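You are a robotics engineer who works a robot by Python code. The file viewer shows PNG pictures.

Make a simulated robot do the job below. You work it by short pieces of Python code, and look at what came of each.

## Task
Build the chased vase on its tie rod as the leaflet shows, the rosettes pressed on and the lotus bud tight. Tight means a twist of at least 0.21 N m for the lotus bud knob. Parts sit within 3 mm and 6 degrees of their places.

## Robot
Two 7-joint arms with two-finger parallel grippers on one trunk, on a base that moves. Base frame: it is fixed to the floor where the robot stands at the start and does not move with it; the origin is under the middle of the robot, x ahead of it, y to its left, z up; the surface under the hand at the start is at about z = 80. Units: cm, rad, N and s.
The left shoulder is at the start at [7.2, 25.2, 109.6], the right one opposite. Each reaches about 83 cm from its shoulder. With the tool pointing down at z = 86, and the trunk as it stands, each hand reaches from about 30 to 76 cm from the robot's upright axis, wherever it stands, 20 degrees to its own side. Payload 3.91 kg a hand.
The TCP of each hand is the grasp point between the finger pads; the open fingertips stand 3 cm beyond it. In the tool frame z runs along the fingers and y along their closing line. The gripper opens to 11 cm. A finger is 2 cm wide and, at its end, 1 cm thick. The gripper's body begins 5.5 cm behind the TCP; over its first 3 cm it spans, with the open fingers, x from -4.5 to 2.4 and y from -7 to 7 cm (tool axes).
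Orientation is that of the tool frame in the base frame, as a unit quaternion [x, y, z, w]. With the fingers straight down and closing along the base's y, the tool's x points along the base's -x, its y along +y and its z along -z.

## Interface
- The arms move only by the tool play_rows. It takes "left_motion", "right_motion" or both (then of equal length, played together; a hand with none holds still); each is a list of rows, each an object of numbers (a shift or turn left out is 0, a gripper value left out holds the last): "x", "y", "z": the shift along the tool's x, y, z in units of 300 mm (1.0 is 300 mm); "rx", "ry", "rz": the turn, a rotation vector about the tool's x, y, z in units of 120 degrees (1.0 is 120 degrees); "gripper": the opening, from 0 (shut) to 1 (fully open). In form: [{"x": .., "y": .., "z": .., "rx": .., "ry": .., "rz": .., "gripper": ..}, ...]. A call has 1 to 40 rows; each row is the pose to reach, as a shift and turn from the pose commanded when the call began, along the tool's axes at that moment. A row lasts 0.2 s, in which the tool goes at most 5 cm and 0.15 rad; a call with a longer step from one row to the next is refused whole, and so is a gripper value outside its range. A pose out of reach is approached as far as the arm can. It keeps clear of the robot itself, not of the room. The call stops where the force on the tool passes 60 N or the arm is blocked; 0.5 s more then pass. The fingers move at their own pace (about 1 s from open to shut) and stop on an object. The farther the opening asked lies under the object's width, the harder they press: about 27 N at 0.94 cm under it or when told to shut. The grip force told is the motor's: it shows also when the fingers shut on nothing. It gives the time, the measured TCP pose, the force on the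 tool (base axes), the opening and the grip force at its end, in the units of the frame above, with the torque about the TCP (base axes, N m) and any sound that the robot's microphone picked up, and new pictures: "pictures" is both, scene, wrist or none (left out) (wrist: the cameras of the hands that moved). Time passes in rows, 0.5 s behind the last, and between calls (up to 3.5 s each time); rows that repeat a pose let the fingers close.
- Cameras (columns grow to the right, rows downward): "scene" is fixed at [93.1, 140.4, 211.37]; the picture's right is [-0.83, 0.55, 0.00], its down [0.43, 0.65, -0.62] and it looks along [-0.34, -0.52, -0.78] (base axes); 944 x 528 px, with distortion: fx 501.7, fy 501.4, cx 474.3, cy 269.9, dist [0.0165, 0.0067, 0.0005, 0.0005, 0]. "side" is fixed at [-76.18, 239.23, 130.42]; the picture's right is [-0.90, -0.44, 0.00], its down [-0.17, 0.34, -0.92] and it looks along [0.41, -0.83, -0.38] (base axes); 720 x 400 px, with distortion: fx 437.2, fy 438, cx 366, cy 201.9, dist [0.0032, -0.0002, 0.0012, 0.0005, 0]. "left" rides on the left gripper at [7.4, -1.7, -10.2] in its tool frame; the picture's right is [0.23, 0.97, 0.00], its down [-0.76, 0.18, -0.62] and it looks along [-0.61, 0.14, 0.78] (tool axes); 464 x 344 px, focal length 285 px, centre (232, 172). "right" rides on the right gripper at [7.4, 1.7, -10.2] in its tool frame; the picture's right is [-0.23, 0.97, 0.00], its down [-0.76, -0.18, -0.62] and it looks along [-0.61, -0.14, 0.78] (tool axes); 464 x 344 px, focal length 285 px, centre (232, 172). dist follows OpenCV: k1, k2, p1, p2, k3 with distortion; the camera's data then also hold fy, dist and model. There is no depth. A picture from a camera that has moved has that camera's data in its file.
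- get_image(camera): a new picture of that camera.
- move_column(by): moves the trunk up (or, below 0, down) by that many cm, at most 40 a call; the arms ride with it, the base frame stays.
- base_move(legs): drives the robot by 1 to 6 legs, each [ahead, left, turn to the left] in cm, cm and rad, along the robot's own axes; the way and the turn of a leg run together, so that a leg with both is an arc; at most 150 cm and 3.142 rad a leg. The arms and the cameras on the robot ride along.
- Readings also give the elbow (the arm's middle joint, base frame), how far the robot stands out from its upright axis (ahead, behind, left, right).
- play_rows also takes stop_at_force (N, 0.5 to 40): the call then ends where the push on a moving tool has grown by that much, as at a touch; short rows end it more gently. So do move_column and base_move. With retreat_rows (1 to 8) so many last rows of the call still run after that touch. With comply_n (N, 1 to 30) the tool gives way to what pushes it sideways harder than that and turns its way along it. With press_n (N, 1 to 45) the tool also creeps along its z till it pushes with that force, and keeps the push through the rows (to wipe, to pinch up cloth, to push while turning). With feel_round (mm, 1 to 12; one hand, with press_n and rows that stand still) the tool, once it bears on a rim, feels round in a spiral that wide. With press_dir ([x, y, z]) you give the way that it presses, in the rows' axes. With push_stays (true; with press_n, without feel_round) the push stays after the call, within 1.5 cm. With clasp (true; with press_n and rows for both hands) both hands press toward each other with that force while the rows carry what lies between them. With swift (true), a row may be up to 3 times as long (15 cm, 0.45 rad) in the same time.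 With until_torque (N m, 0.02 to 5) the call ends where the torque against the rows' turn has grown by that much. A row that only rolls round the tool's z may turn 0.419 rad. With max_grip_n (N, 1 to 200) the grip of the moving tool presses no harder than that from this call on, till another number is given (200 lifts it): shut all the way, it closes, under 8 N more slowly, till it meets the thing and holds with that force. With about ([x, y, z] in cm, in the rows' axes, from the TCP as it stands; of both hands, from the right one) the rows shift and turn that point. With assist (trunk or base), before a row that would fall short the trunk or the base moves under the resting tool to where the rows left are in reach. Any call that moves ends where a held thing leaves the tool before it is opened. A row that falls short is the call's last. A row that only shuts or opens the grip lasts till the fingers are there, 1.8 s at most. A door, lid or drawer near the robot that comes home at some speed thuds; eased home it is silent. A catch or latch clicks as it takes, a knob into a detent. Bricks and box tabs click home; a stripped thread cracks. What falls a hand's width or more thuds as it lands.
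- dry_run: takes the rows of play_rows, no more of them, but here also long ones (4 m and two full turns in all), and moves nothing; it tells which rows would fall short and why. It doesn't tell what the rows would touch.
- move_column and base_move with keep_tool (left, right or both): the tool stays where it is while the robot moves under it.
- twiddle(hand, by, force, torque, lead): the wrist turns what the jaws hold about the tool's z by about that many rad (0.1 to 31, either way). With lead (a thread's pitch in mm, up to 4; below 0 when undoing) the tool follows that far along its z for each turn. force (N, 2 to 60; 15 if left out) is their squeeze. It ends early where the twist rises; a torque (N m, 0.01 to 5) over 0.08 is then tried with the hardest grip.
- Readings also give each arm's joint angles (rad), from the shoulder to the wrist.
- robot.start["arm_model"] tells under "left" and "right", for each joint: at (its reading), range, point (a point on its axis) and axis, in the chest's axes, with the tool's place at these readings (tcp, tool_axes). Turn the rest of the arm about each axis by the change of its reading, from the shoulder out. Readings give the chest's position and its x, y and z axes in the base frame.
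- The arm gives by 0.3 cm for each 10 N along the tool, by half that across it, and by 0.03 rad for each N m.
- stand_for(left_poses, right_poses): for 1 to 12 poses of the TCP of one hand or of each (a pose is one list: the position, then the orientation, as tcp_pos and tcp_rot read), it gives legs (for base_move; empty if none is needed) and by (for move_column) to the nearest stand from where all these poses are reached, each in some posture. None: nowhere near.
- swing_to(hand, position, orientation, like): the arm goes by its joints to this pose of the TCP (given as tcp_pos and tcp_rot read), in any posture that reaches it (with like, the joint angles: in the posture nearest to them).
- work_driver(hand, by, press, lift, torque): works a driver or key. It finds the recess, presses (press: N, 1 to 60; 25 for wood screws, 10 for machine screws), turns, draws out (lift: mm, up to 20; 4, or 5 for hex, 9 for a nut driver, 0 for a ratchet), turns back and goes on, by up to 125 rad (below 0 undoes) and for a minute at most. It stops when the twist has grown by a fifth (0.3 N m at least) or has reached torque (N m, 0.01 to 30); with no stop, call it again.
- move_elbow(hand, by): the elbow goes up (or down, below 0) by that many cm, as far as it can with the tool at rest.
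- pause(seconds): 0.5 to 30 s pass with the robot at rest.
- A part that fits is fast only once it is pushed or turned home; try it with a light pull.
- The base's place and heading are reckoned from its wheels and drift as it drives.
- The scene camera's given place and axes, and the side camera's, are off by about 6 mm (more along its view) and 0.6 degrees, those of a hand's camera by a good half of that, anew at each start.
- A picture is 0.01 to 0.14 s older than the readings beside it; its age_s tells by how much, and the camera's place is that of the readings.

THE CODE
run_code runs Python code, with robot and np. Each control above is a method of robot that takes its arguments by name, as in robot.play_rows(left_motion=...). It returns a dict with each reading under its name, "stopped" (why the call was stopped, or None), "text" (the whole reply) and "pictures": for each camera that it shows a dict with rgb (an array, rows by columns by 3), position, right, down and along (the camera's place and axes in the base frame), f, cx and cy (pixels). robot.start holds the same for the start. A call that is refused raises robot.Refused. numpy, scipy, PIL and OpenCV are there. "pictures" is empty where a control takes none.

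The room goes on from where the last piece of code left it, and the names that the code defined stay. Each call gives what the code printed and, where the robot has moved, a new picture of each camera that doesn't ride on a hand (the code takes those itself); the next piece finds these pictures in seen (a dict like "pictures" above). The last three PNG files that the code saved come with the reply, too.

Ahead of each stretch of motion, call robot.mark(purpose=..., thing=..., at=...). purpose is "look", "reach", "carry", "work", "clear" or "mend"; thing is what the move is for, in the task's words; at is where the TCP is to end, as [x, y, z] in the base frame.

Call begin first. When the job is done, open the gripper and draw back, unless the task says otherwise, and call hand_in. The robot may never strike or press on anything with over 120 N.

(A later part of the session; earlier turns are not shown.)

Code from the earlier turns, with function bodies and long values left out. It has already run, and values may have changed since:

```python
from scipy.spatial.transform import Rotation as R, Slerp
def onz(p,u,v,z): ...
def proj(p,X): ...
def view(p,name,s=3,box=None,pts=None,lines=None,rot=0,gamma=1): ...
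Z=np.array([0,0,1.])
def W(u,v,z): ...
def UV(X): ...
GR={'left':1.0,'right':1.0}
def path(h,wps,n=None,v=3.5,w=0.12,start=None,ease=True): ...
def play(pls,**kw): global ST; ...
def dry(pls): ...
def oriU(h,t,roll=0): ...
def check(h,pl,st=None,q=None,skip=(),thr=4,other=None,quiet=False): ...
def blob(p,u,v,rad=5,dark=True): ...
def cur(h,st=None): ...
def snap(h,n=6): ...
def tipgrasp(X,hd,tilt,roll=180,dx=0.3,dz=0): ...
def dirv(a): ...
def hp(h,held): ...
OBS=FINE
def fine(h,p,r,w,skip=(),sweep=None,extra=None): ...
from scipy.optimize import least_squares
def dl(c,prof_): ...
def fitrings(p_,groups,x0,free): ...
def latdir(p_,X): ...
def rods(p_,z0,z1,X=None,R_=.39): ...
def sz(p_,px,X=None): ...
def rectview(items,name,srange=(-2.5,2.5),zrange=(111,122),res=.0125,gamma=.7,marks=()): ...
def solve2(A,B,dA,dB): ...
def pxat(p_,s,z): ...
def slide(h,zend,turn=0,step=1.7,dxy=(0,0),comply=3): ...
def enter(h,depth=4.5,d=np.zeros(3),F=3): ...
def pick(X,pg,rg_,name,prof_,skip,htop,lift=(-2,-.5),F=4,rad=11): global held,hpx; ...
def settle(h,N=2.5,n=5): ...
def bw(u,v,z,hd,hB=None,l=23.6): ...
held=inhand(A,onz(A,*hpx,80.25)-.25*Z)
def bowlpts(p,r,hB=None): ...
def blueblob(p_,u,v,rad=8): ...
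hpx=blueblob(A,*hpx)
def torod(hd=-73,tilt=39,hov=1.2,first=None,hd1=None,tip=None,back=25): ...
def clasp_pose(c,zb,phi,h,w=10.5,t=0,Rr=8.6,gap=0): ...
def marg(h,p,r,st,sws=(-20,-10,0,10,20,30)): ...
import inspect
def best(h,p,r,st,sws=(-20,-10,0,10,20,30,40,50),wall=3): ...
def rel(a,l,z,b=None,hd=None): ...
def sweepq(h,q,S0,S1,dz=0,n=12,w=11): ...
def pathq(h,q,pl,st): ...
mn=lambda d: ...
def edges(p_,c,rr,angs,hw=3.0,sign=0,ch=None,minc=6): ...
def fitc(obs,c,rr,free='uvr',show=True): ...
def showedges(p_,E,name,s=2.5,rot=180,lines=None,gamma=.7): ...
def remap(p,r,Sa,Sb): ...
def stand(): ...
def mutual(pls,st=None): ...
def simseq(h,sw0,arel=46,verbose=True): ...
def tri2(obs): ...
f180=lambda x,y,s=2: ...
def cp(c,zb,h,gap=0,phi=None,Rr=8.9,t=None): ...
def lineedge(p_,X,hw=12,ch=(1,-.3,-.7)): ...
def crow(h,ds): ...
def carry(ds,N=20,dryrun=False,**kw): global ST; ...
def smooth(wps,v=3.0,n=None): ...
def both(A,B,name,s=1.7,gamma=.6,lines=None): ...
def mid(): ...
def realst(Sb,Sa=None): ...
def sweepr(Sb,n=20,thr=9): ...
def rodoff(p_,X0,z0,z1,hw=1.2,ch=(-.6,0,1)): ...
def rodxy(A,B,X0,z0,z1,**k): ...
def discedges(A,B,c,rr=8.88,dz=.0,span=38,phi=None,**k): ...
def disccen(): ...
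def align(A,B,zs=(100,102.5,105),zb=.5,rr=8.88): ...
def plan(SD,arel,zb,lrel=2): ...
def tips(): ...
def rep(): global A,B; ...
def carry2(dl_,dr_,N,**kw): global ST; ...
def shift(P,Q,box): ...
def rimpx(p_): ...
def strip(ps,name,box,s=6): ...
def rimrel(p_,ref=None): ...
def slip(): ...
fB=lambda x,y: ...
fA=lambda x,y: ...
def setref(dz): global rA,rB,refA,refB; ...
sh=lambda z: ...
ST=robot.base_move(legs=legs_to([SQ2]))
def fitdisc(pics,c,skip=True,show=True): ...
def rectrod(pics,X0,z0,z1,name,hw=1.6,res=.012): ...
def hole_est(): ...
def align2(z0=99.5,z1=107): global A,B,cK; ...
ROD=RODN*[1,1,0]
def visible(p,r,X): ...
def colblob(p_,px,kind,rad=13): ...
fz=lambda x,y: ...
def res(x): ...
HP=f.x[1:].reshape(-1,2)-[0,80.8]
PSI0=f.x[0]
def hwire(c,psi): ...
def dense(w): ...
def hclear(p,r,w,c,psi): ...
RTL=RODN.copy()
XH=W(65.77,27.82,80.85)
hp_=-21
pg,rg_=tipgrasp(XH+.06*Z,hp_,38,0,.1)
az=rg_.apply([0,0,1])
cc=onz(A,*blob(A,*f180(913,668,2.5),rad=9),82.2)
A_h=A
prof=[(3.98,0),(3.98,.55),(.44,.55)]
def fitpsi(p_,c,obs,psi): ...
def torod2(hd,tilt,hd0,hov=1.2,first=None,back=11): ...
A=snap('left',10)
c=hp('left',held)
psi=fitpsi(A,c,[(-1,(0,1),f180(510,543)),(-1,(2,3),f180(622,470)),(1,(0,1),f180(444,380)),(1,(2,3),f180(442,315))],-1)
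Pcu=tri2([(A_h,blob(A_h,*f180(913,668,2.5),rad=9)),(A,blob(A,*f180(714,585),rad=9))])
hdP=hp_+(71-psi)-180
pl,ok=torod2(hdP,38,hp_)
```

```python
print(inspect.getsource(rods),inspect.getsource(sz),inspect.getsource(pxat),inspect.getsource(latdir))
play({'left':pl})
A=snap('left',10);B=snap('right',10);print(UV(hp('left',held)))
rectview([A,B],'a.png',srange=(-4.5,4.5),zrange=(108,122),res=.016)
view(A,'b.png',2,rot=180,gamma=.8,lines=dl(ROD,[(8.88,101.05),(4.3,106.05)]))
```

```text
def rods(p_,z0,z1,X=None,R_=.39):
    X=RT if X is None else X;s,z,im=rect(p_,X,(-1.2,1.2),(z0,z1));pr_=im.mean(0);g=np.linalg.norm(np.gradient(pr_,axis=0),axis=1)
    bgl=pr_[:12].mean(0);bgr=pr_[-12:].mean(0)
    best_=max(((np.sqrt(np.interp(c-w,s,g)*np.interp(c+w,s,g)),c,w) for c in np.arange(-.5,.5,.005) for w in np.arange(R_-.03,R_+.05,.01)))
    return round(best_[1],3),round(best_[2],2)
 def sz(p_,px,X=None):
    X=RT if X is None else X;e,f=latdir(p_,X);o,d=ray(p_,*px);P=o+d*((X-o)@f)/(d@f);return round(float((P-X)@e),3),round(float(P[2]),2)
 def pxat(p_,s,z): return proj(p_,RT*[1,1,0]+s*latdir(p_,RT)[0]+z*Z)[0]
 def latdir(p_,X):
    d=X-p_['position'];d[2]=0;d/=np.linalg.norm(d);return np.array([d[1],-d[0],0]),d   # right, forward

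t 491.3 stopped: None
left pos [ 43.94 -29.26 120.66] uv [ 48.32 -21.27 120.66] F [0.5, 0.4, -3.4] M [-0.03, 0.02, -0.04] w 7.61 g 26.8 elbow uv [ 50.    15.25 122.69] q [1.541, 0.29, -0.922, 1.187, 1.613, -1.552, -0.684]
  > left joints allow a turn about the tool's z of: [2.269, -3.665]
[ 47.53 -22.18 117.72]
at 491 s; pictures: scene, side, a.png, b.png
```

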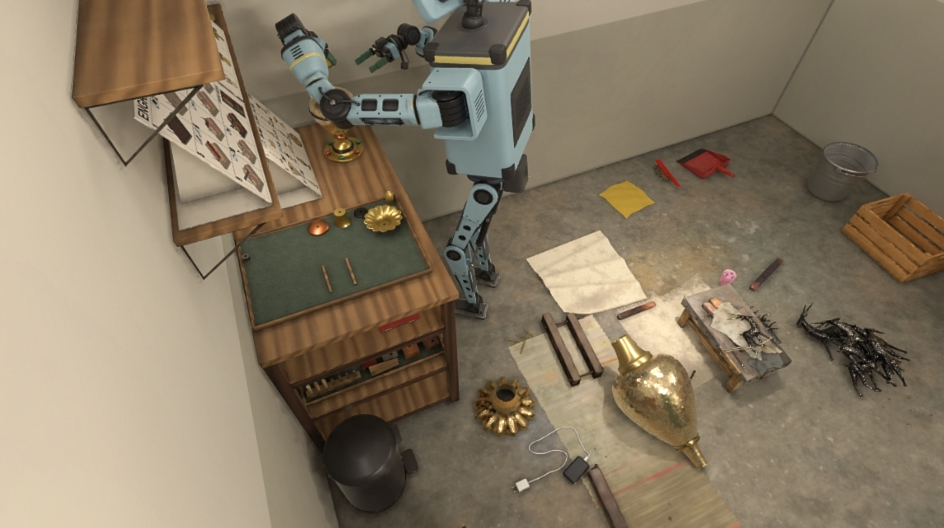

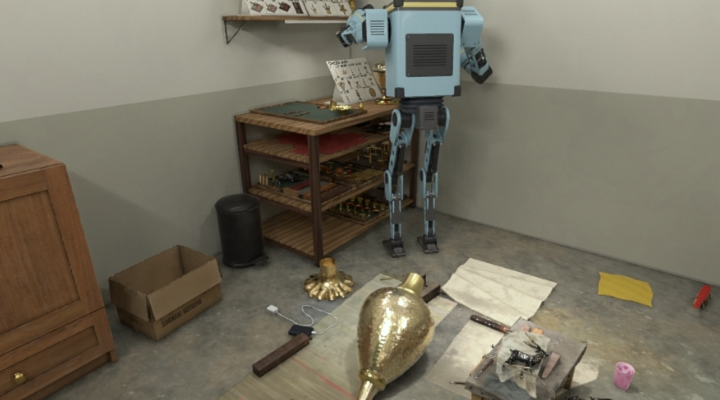

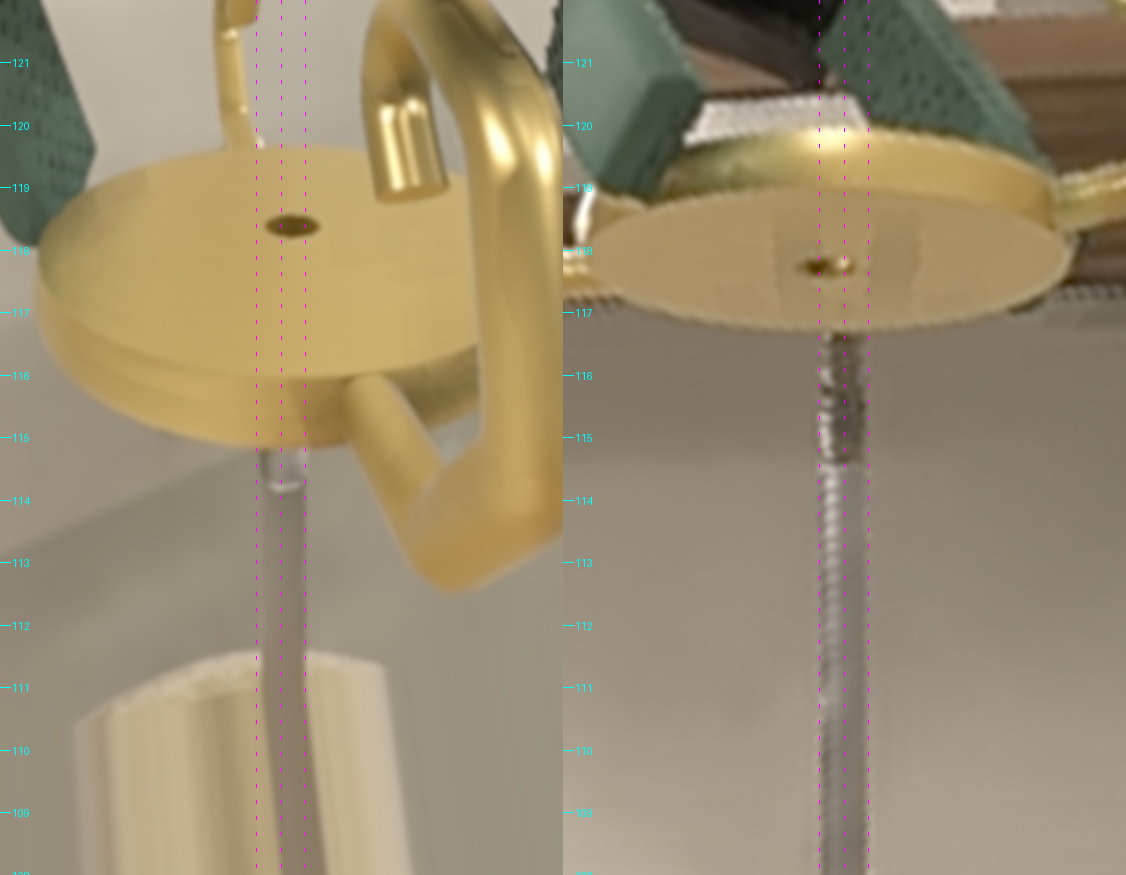

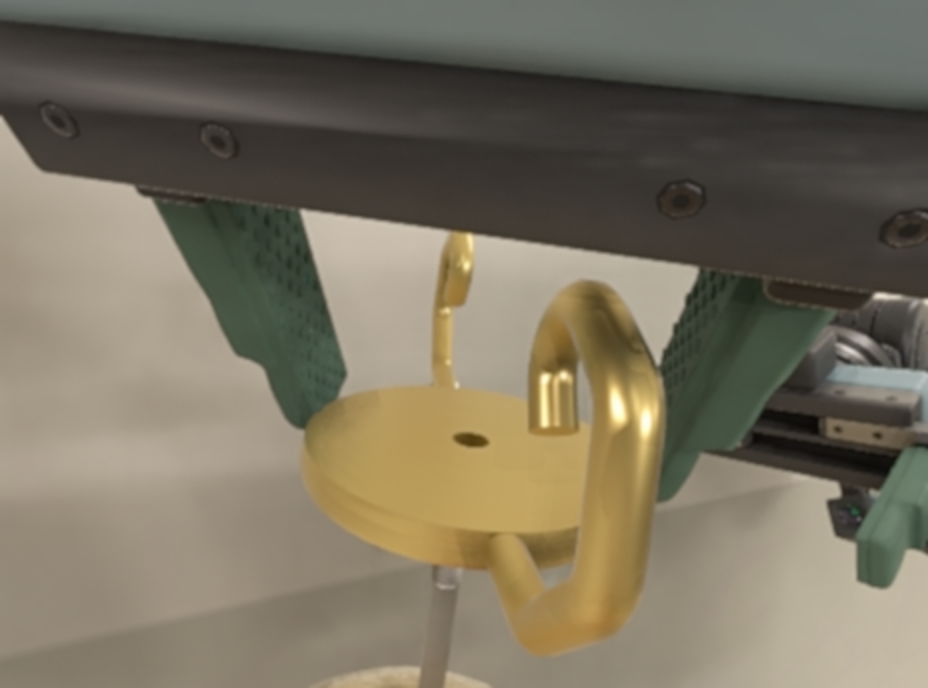

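```python
ra_=rods(A,112.2,114);ha=sz(A,hpx);print(ra_,ha)
d=solve2(A,B,ra_[0]-ha[0],.25);print(UV(d))
p,r=cur('left');play({'left':path('left',[(p+d-.62*Z,r)],n=4)})
def look(z0=112.2,z1=113.6,zr=(112,120),hw=4.5):
    global A,B
    A=snap('left',12);B=snap('right',12);print('held at',UV(hp('left',held)))
    rectview([A,B],'a.png',srange=(-hw,hw),zrange=zr,res=hw/360);ra_=rods(A,z0,z1);ha=sz(A,hpx);rb_=rods(B,113,114.4);print('A rod',ra_,'hole',ha,'B rod',rb_,'px0',360*3,'cm/px',hw/360);return ra_[0]-ha[0],rb_[0]
dA,sB=look()
```

```text
(np.float64(0.05), np.float64(0.36)) (0.163, 118.38)
[-0.02 -0.25  0.  ]
t 492.5 stopped: None
left pos [ 43.81 -29.62 120.23] uv [ 48.25 -21.65 120.23] F [-0.1, 0.5, -2.2] M [0.0, 0.02, -0.01] w 7.61 g 26.4 elbow uv [ 49.69  15.03 122.22] q [1.534, 0.284, -0.925, 1.18, 1.607, -1.543, -0.691]
  > left joints allow a turn about the tool's z of: [2.269, -3.665]
held at [ 47.59 -22.47 117.27]
A rod (np.float64(0.0), np.float64(0.36)) hole (-0.035, 118.02) B rod (np.float64(0.1), np.float64(0.36)) px0 1080 cm/px 0.0125
at 493 s; pictures: scene, side, a.png
```

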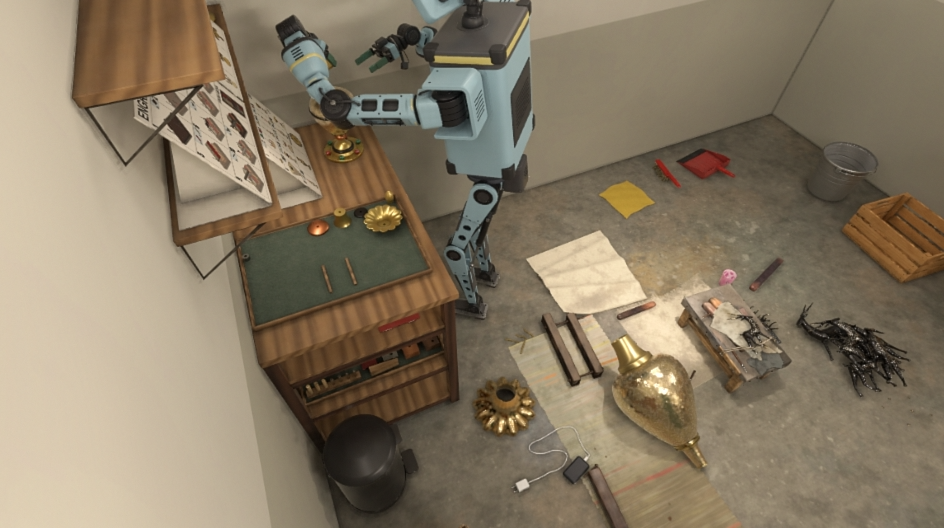

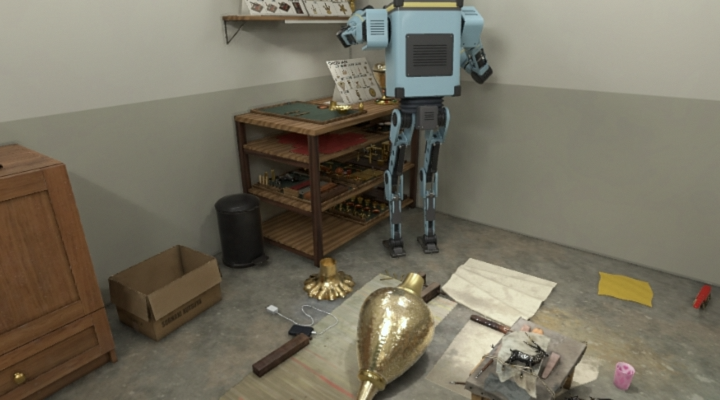

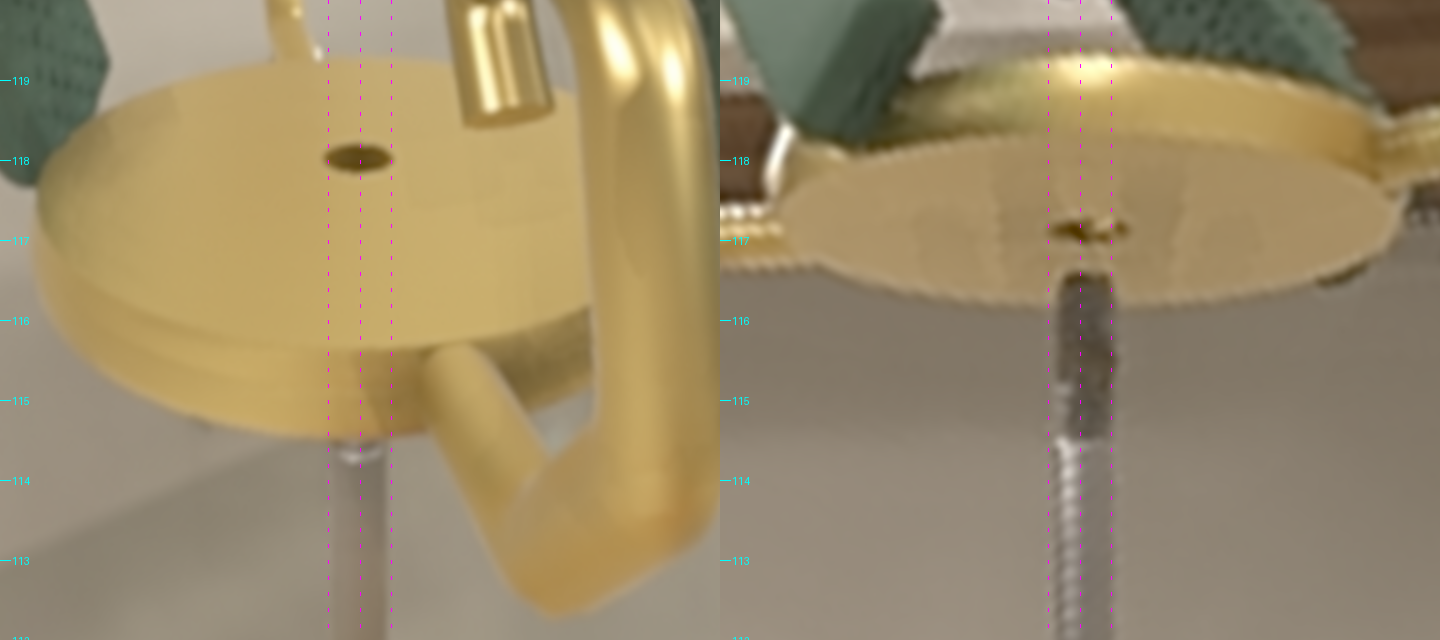

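```python
A=enter('left',depth=3.7,d=solve2(A,B,.03,-.02))
if ST['stopped'] is None:
    A=slide('left',106.7)
B=snap('right',8);view(A,'a.png',2,rot=180,gamma=.8,lines=hwire(hp('left',held),71)+dl(ROD,[(8.88,101.05)]));rectview([B],'b.png',srange=(-9,9),zrange=(102,118),res=.02)
```

```text
t 495.0 stopped: stopped in row 10 (left hand): the force on the tool changed by as much as was asked; the commanded pose now lies on the row's line, as far along as the tool got
left pos [ 43.67 -29.51 118.28] uv [ 48.09 -21.56 118.28] F [0.1, -0.1, -1.5] M [0.01, 0.0, -0.05] w 7.61 g 27.5 elbow uv [ 49.88  15.48 121.16] q [1.496, 0.293, -0.929, 1.201, 1.59, -1.522, -0.698]
  > left joints allow a turn about the tool's z of: [2.269, -3.665]
  > stopped in row 10 (left hand): the force on the tool changed by as much as was asked; the commanded pose now lies on the row's line, as far along as the tool got
held at [ 47.5  -22.38 115.29]
at 495 s; pictures: scene, side, a.png, b.png
```

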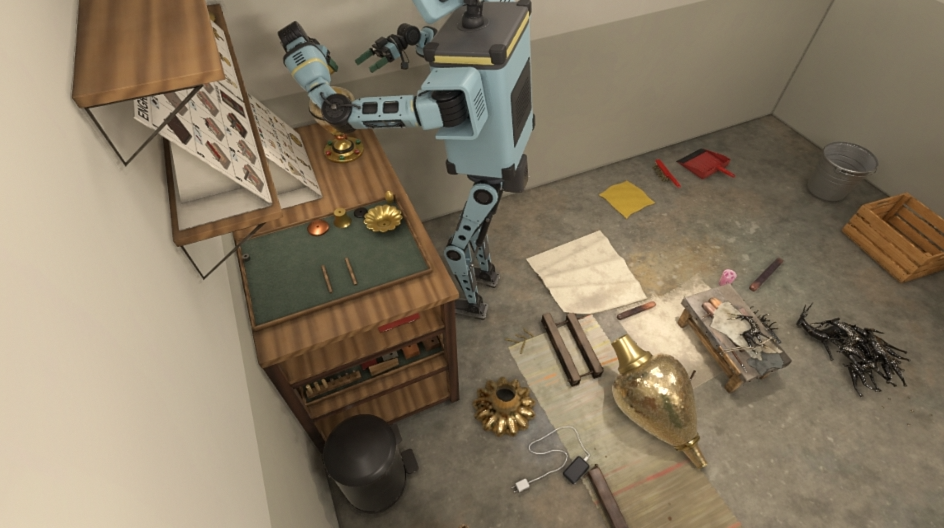

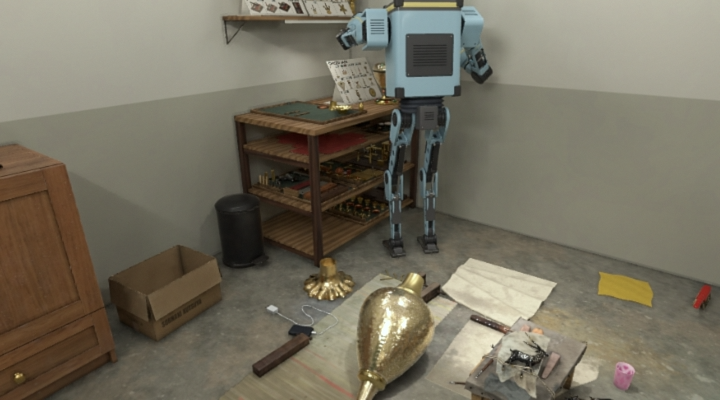

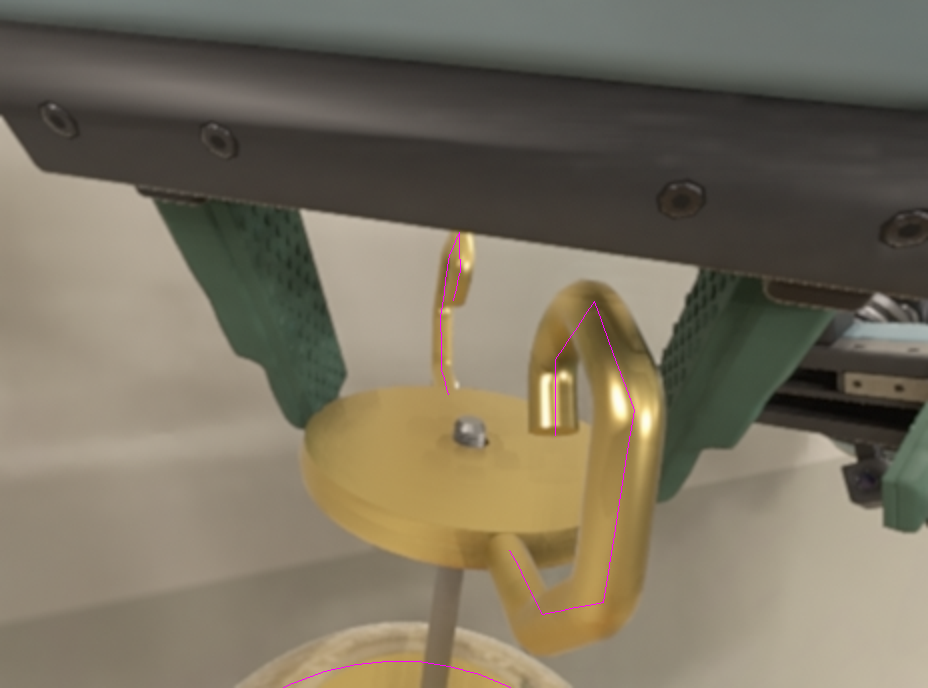

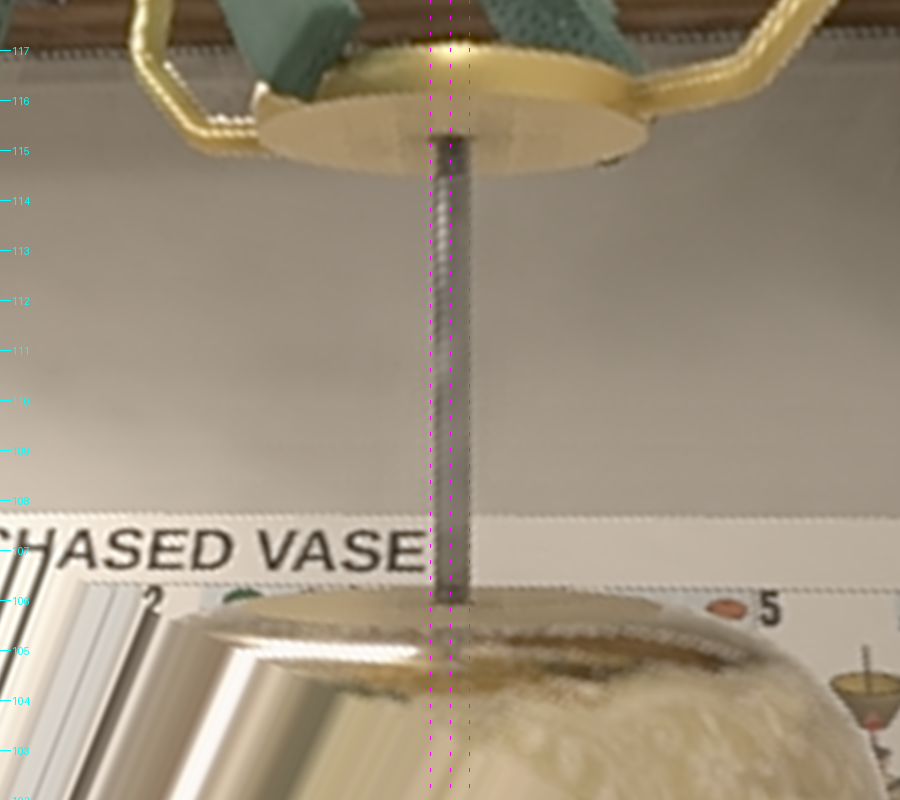

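```python
A=slide('left',106.5);A=settle('left',4.5,n=6);B=snap('right',8)
view(A,'a.png',2,rot=180,gamma=.8,lines=hwire(hp('left',held),71));rectview([B],'b.png',srange=(-9,9),zrange=(102,118),res=.02)
print(ST['left_mean force'])
```

```text
left n 8 err 0.02 0.000 q [ 1.35  0.32 -0.97  1.23  1.53 -1.41 -0.77] margin 0.49 j6 dq 0.03 elb [ 49.  17. 116.] {'rod': (-0.2, 'finger', 1), 'stack2': (2.3, 'finger', 7)}
t 497.1 stopped: None
left pos [ 43.77 -29.5  109.5 ] uv [ 48.19 -21.54 109.5 ] F [1.0, -1.3, -1.5] M [0.06, 0.02, 0.01] w 7.61 g 27.0 elbow uv [ 49.38  16.44 116.13] q [1.34, 0.316, -0.953, 1.237, 1.52, -1.414, -0.766]
  > left joints allow a turn about the tool's z of: [2.094, -3.665]
held at [ 47.43 -22.36 106.54]
t 498.7 stopped: None
left pos [ 43.75 -29.54 108.92] uv [ 48.18 -21.58 108.92] F [1.0, -1.5, 0.1] M [-0.04, -0.04, 0.01] w 7.61 g 26.6 elbow uv [ 49.25  17.21 115.76] q [1.332, 0.316, -0.955, 1.236, 1.517, -1.407, -0.771]
  > left joints allow a turn about the tool's z of: [2.094, -3.84]
held at [ 47.52 -22.37 105.91]
[1.67, -1.38, -1.14]
at 499 s; pictures: scene, side, a.png, b.png
```

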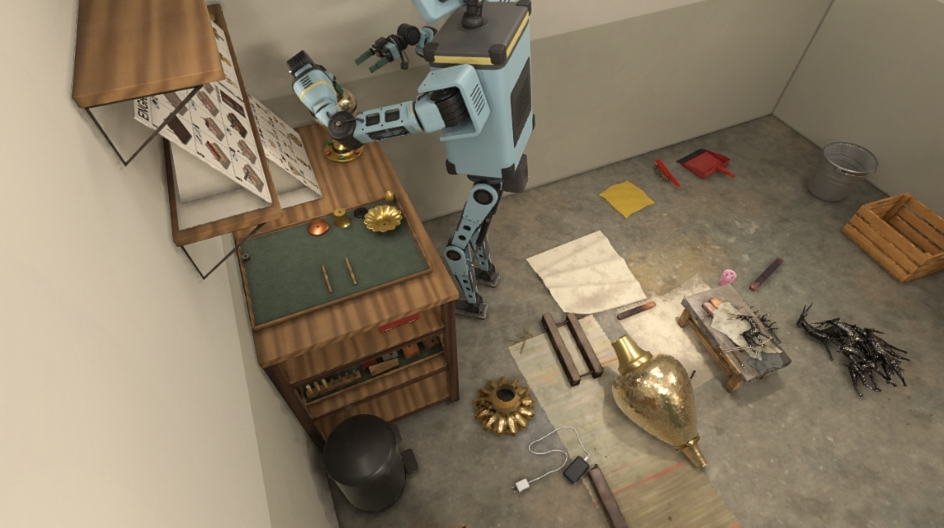

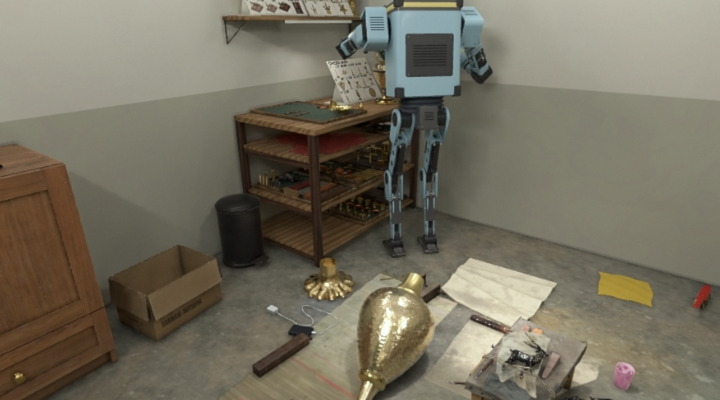

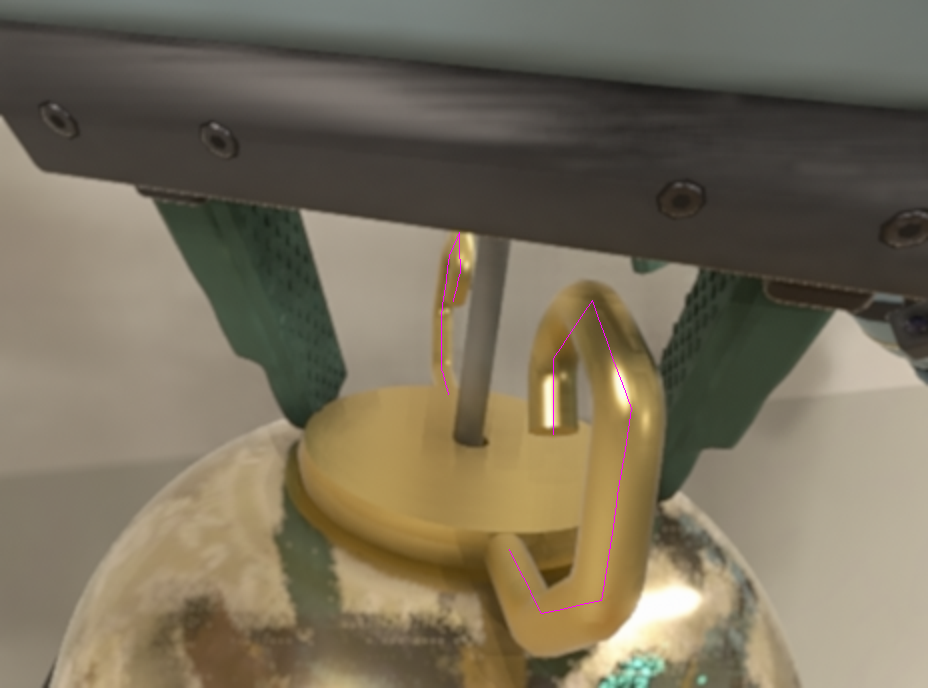

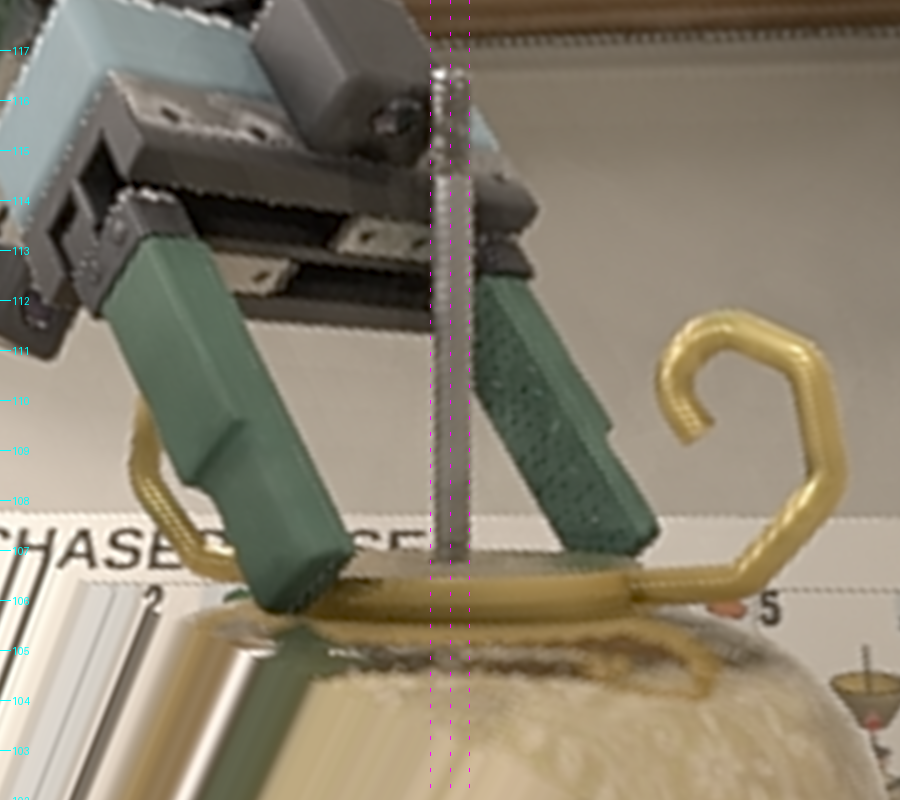

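```python
CHs=W(47.55,-22.33,105.95);PSI=71
OBS.pop('handle',None);OBS['stack2']=(47.6,-22.3,4.5,106.7)
E=edges(A_h,Pcu*[1,1,0]+80.85*Z,3.4,range(110,200,5),hw=6,sign=-1,ch=[1,-.5,-.5],minc=2);fitc([(A_h,E)],Pcu*[1,1,0]+80.85*Z,3.4,'r')
view(A_h,'b.png',6,box=(464-450,344-335,464-290,344-230),rot=180,gamma=.7,lines=dl(Pcu*[1,1,0],[(3.3,80.85),(3.3,81.35)]))
XC=Pcu*[1,1,0]+80.85*Z;OBS['cudome']=(*UV(XC)[:2],3.35,82)
def fromrod2(pg,rg_,G,g,hd1,back=4,out=9,zmid=113,via=None,extra=()):
    p0,r0=cur('left');az0=r0.apply([0,0,1]);az=rg_.apply([0,0,1]);GR['left']=g
    rm=Slerp([0,1],R.concatenate([r0,rg_]))
    wps=[(p0-az0*2+.3*Z,r0,g),(p0-az0*out+.8*Z,r0,g)]+(via if via is not None else [(W(56,-3,zmid+2),rm(.3),(g+G)/2),((pg-az*(back+9))*[1,1,0]+W(0,-6,99),rm(.85),G)])+[(pg-az*(back+4),rg_,G),(pg-az*back,rg_,G)]
    pl=[(p0,r0,g)]*2+path('left',wps,v=4.0,w=.125);check('left',pl[5:],thr=5,skip=('stack','stack2'));t=dry({'left':pl+[(pg,rg_,G)]});print(len(pl),t)
    print('handles',[hclear(p,r,11*g_,CHs,PSI) for p,r,g_ in pl[1:12]]);return pl,t.startswith('every')
hp_=-110;pg,rg_=tipgrasp(XC+.06*Z,hp_,37,0,.1);G=7.7/11
print(sorted(fine('left',pg,rg_,7.7,skip=('cudome',),sweep=-rg_.apply([0,0,1])).items(),key=lambda x:x[1])[:3])
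pl,ok=fromrod2(pg,rg_,G,9.0/11,hp_)
```

```text
{'u': 67.161, 'v': 18.485, 'z': 80.85, 'r': 3.324} n 18 med 0.24 p90 0.81
[('neck', 0.46), ('trayrim', 1.47), ('slat2', 5.36)]
left n 17 err 0.02 0.000 q [ 0.58  1.12 -0.67  1.17  1.94 -1.17 -1.55] margin 0.45 j6 dq 0.15 elb [ 47.  47. 112.] {'table': (4.6, 'finger', 16), 'shelf': (0.3, 'wrist', 7), 'neck': (3.5, 'finger', 16), 'cudome': (4.7, 'finger', 16)}
22 every row is in reach
handles [0.7, 2.05, 2.63, 3.08, 3.89, 5.8, 7.96, 10.76, 14.04, 17.83, 21.8]
at 499 s; pictures: scene, side, b.png
```

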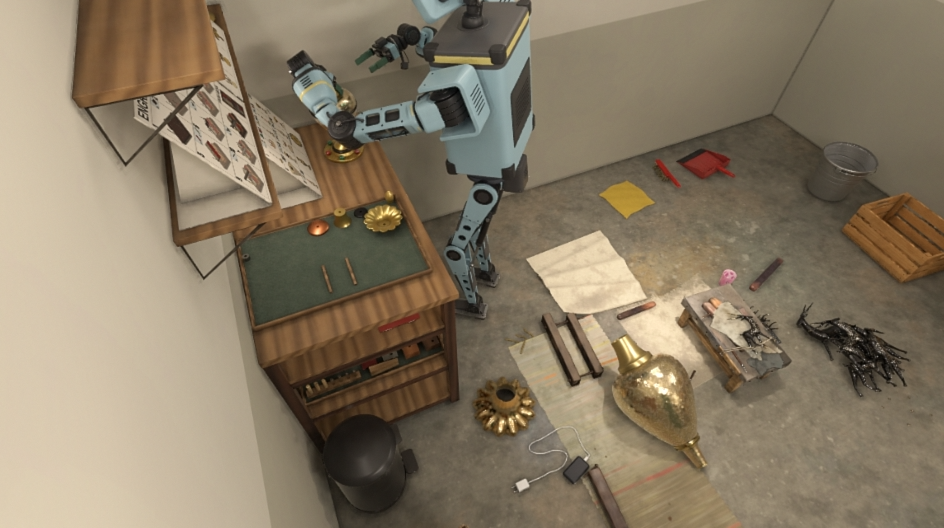

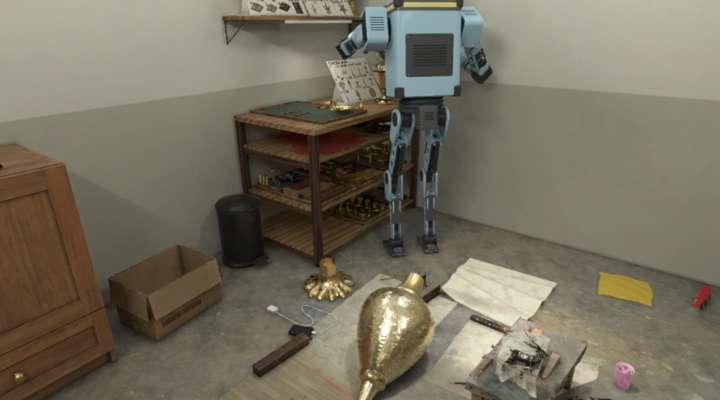

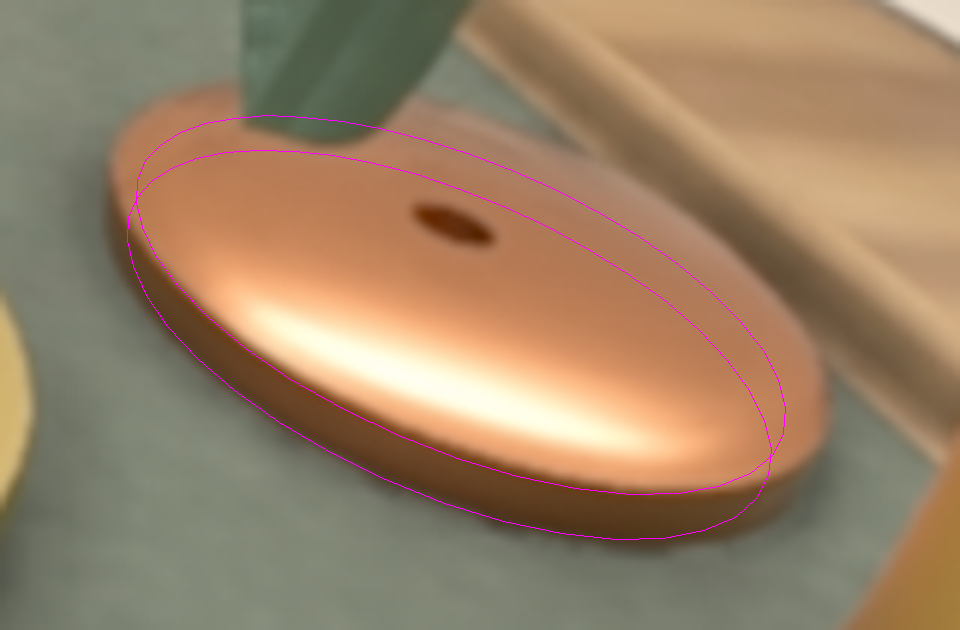

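```python
fz=lambda x,y:(464-290-x/6-.5,344-230-y/6-.5)
bot=[(108,225),(160,325),(260,410),(400,487),(520,528),(650,548),(760,525),(815,470)]
d_=fitrings(A_h,[([fz(*q) for q in bot],'r',None),([blob(A_h,*f180(913,668,2.5),rad=9)],None,'h'),([fz(*q) for q in [(130,230),(230,325),(400,425),(560,478),(700,490),(790,465)]],'r','b')],dict(u=67.6,v=18.3,z0=80.85,r=3.5,h=1.0,b=.5),['u','v','r','h','b'])
XC=W(d_['u'],d_['v'],80.85);rC=d_['r'];OBS['cudome']=(d_['u'],d_['v'],rC,82)
G=(2*rC+.9)/11;hp_=-110;pg,rg_=tipgrasp(XC+.06*Z,hp_,37,0,.1)
print(sorted(fine('left',pg,rg_,11*G,skip=('cudome',),sweep=-rg_.apply([0,0,1])).items(),key=lambda x:x[1])[:3])
pl,ok=fromrod2(pg,rg_,G,9.0/11,hp_,via=[(W(52.5,-4,114),oriU(-116,37,0),.8),(W(60,15,101),oriU(-110,37,0),G)])
```

```text
{'u': 67.45, 'v': 18.27, 'z0': 80.85, 'r': 3.66, 'h': 0.94, 'b': 0.61} [-0.03 -0.01 -0.01  0.01  0.02  0.02 -0.03  0.04  0.    0.07 -0.03  0.    0.01 -0.01 -0.03]
[('neck', 0.48), ('trayrim', 1.17), ('slat2', 5.51)]
left n 17 err 0.02 0.000 q [ 0.61  1.12 -0.71  1.16  1.95 -1.16 -1.56] margin 0.46 j6 dq 0.17 elb [ 47.  47. 113.] {'table': (4.6, 'finger', 16), 'neck': (3.5, 'finger', 16), 'cudome': (4.6, 'finger', 16)}
22 every row is in reach
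handles [0.7, 2.01, 2.58, 2.93, 3.9, 5.66, 6.25, 8.86, 11.83, 14.98, 18.32]
at 499 s; pictures: scene, side
```

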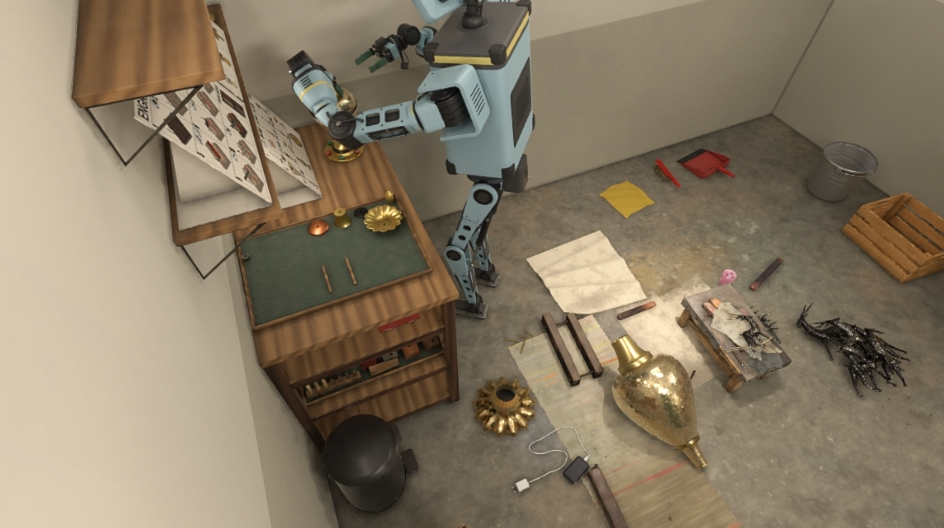

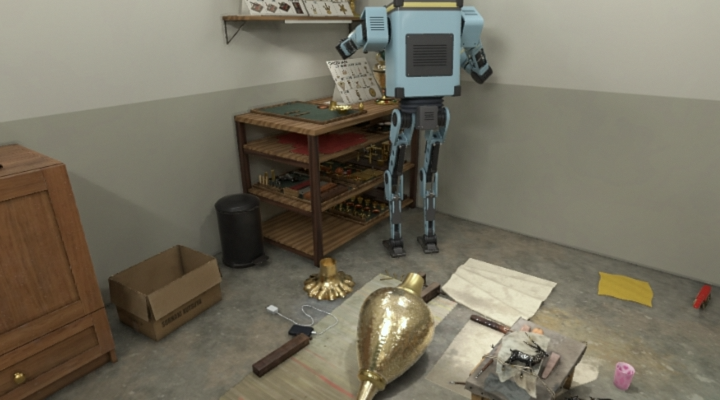

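```python
hp_=-117;pg,rg_=tipgrasp(XC+.06*Z,hp_,37,0,.1)
print(sorted(fine('left',pg,rg_,11*G,skip=('cudome',),sweep=-rg_.apply([0,0,1])).items(),key=lambda x:x[1])[:3])
pl,ok=fromrod2(pg,rg_,G,9.0/11,hp_,via=[(W(52,-4,114),oriU(-120,37,0),.8),(W(60,15,100.5),oriU(-117,37,0),G)])
if ok:
    robot.mark(purpose='reach',thing='copper dome',at=pg.tolist())
    play({'left':pl});A=snap('left',10);B=snap('right',10)
    view(A,'a.png',2.5,rot=180,gamma=.8,lines=dl(XC,[(rC,0),(rC,.6),(.44,.94)])+dl(W(58.9,18.35,80.85),[(2.9,0),(2,4.55)]))
    rectview([B],'b.png',srange=(-9,9),zrange=(102,118),res=.02)
```

```text
[('trayrim', 0.71), ('neck', 0.74), ('slat2', 5.85)]
left n 17 err 0.02 0.000 q [ 0.68  1.06 -0.71  1.05  1.9  -1.3  -1.68] margin 0.46 j6 dq 0.18 elb [ 48.  45. 112.] {'table': (4.6, 'finger', 16), 'neck': (4.2, 'finger', 16), 'cudome': (4.6, 'finger', 16)}
22 every row is in reach
handles [0.7, 2.02, 2.57, 2.92, 3.97, 5.36, 5.83, 8.37, 11.29, 14.39, 17.72]
t 503.7 stopped: None
left pos [71.74  9.35 86.93] uv [69.06 21.54 86.93] F [0.5, 0.2, -0.2] M [0.04, 0.04, 0.01] w 8.2 g 0.0 elbow uv [ 47.86  44.64 111.86] q [0.679, 1.051, -0.696, 1.038, 1.89, -1.309, -1.681]
  > left joints allow a turn about the tool's z of: [1.222, -4.712]
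at 504 s; pictures: scene, side, a.png, b.png
```

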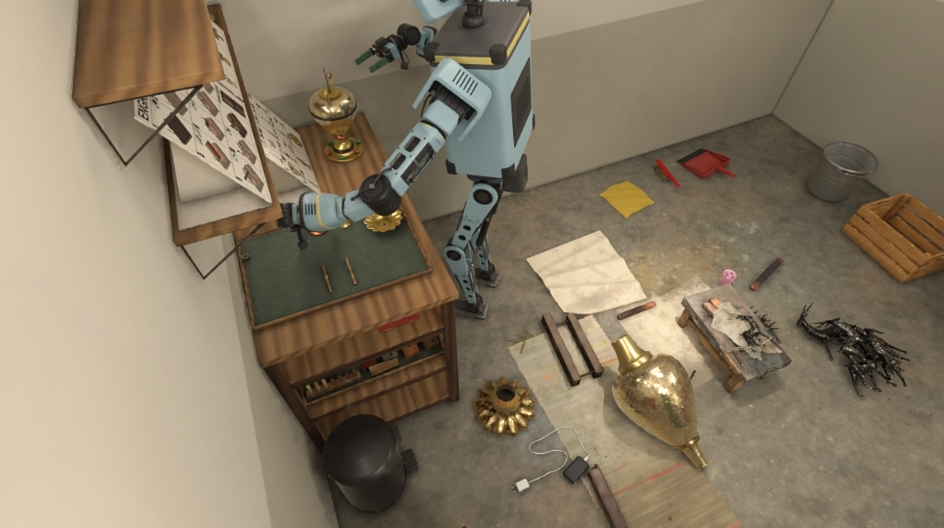

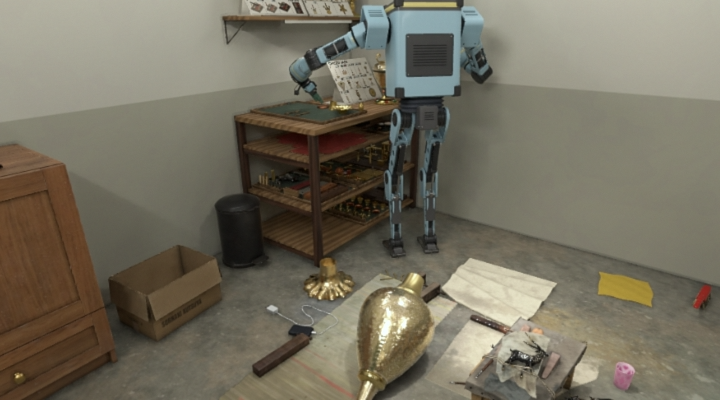

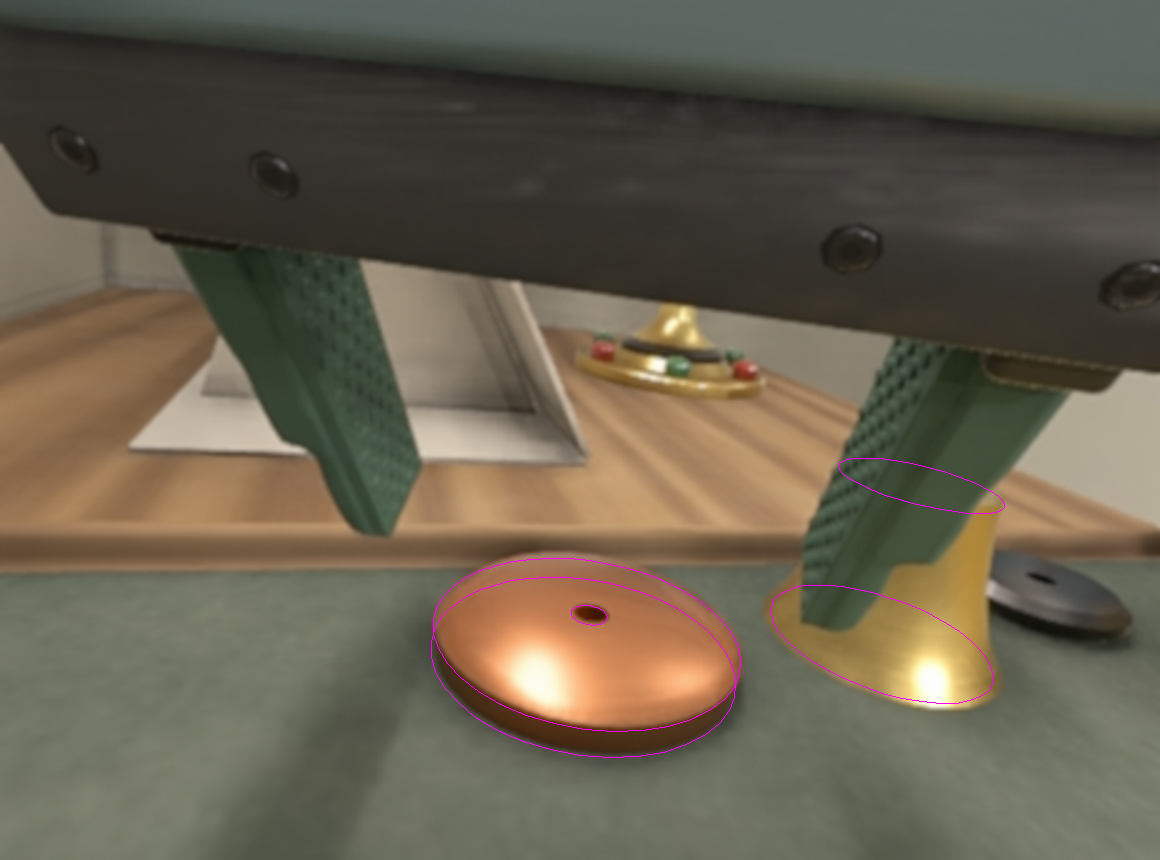

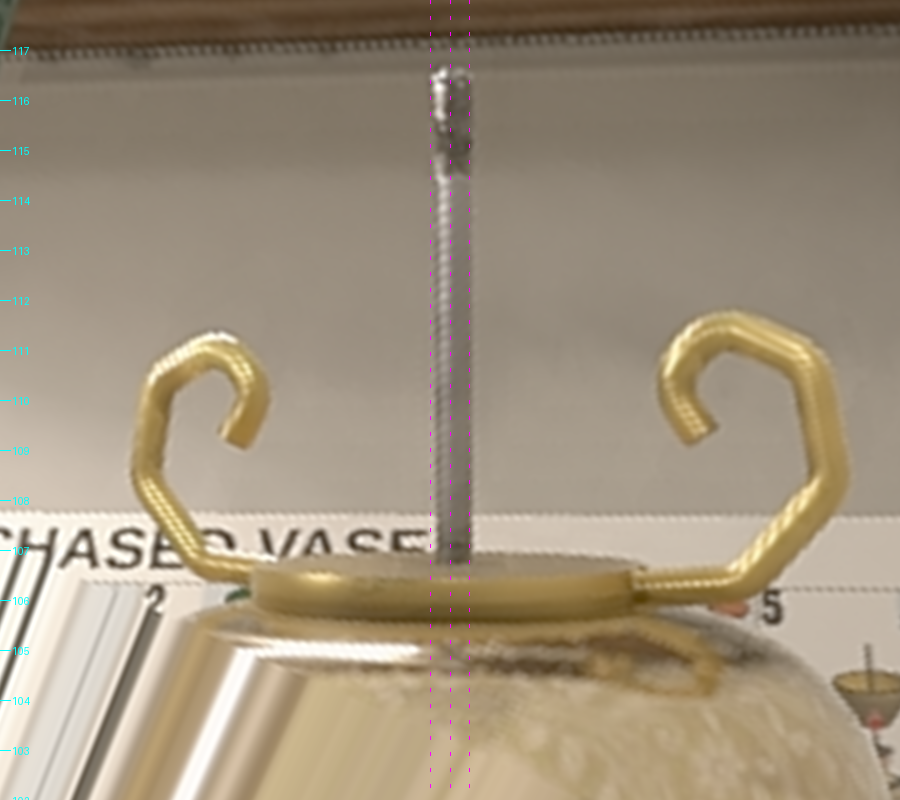

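```python
Pcu=tri2([(A_h,blob(A_h,*f180(913,668,2.5),rad=9)),(A,blob(A,*f180(590,614,2.5),rad=9))]);A_c=A
XC=Pcu*[1,1,0]+80.85*Z;hC=Pcu[2]-80.85;OBS['neck']=(58.95,18.4,3.05,85.5)
pg,rg_=tipgrasp(XC+.08*Z,hp_,37,0,.1)
ok=pick(XC,pg,rg_,'copper dome',[(rC,0),(rC,.6),(.44,hC)],('cudome',),hC,lift=(-.3,.3),rad=10);print(ok)
```

```text
tri [67.41 18.29 81.82] [[-0.1, 0.1], [-0.0, -0.2]] [[67.4, 18.3], [67.41, 18.27]]
[('neck', (0.5, 5)), ('trayrim', (0.74, 5)), ('slat2', (5.85, 5)), ('wash', (8.42, 5))]
t 505.7 stopped: None
left pos [70.18  7.33 83.88] uv [67.87 19.29 83.88] F [0.6, 0.4, -0.5] M [0.0, -0.03, -0.01] w 8.2 g 0.1 elbow uv [ 47.78  42.97 110.09] q [0.661, 0.986, -0.709, 1.023, 1.855, -1.25, -1.67]
  > left joints allow a turn about the tool's z of: [1.222, -4.712]
lowz 81.02958486466805 err [0.13 0.02 0.03]
t 506.6 stopped: None
left pos [70.2   7.34 83.89] uv [67.89 19.3  83.89] F [-0.1, -0.2, 0.4] M [0.0, 0.01, 0.0] w 7.21 g 26.6 elbow uv [ 47.78  42.97 110.09] q [0.661, 0.986, -0.707, 1.023, 1.855, -1.25, -1.67]
  > left joints allow a turn about the tool's z of: [1.222, -4.712]
[1.01 0.02 3.16] 81.04009196551497
(np.float64(225.72134741899694), np.float64(128.62927301782597))
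t 508.2 stopped: None
left pos [69.98  7.72 89.97] uv [67.61 19.64 89.97] F [-0.4, -0.8, -1.3] M [0.02, 0.02, -0.06] w 7.21 g 26.8 elbow uv [ 47.83  46.06 113.26] q [0.667, 1.121, -0.702, 1.218, 1.913, -1.264, -1.548]
  > left joints allow a turn about the tool's z of: [1.396, -4.538]
(np.float64(225.78351657869794), np.float64(128.62410191020524))
True
at 508 s; pictures: scene, side, b.png, a.png
```

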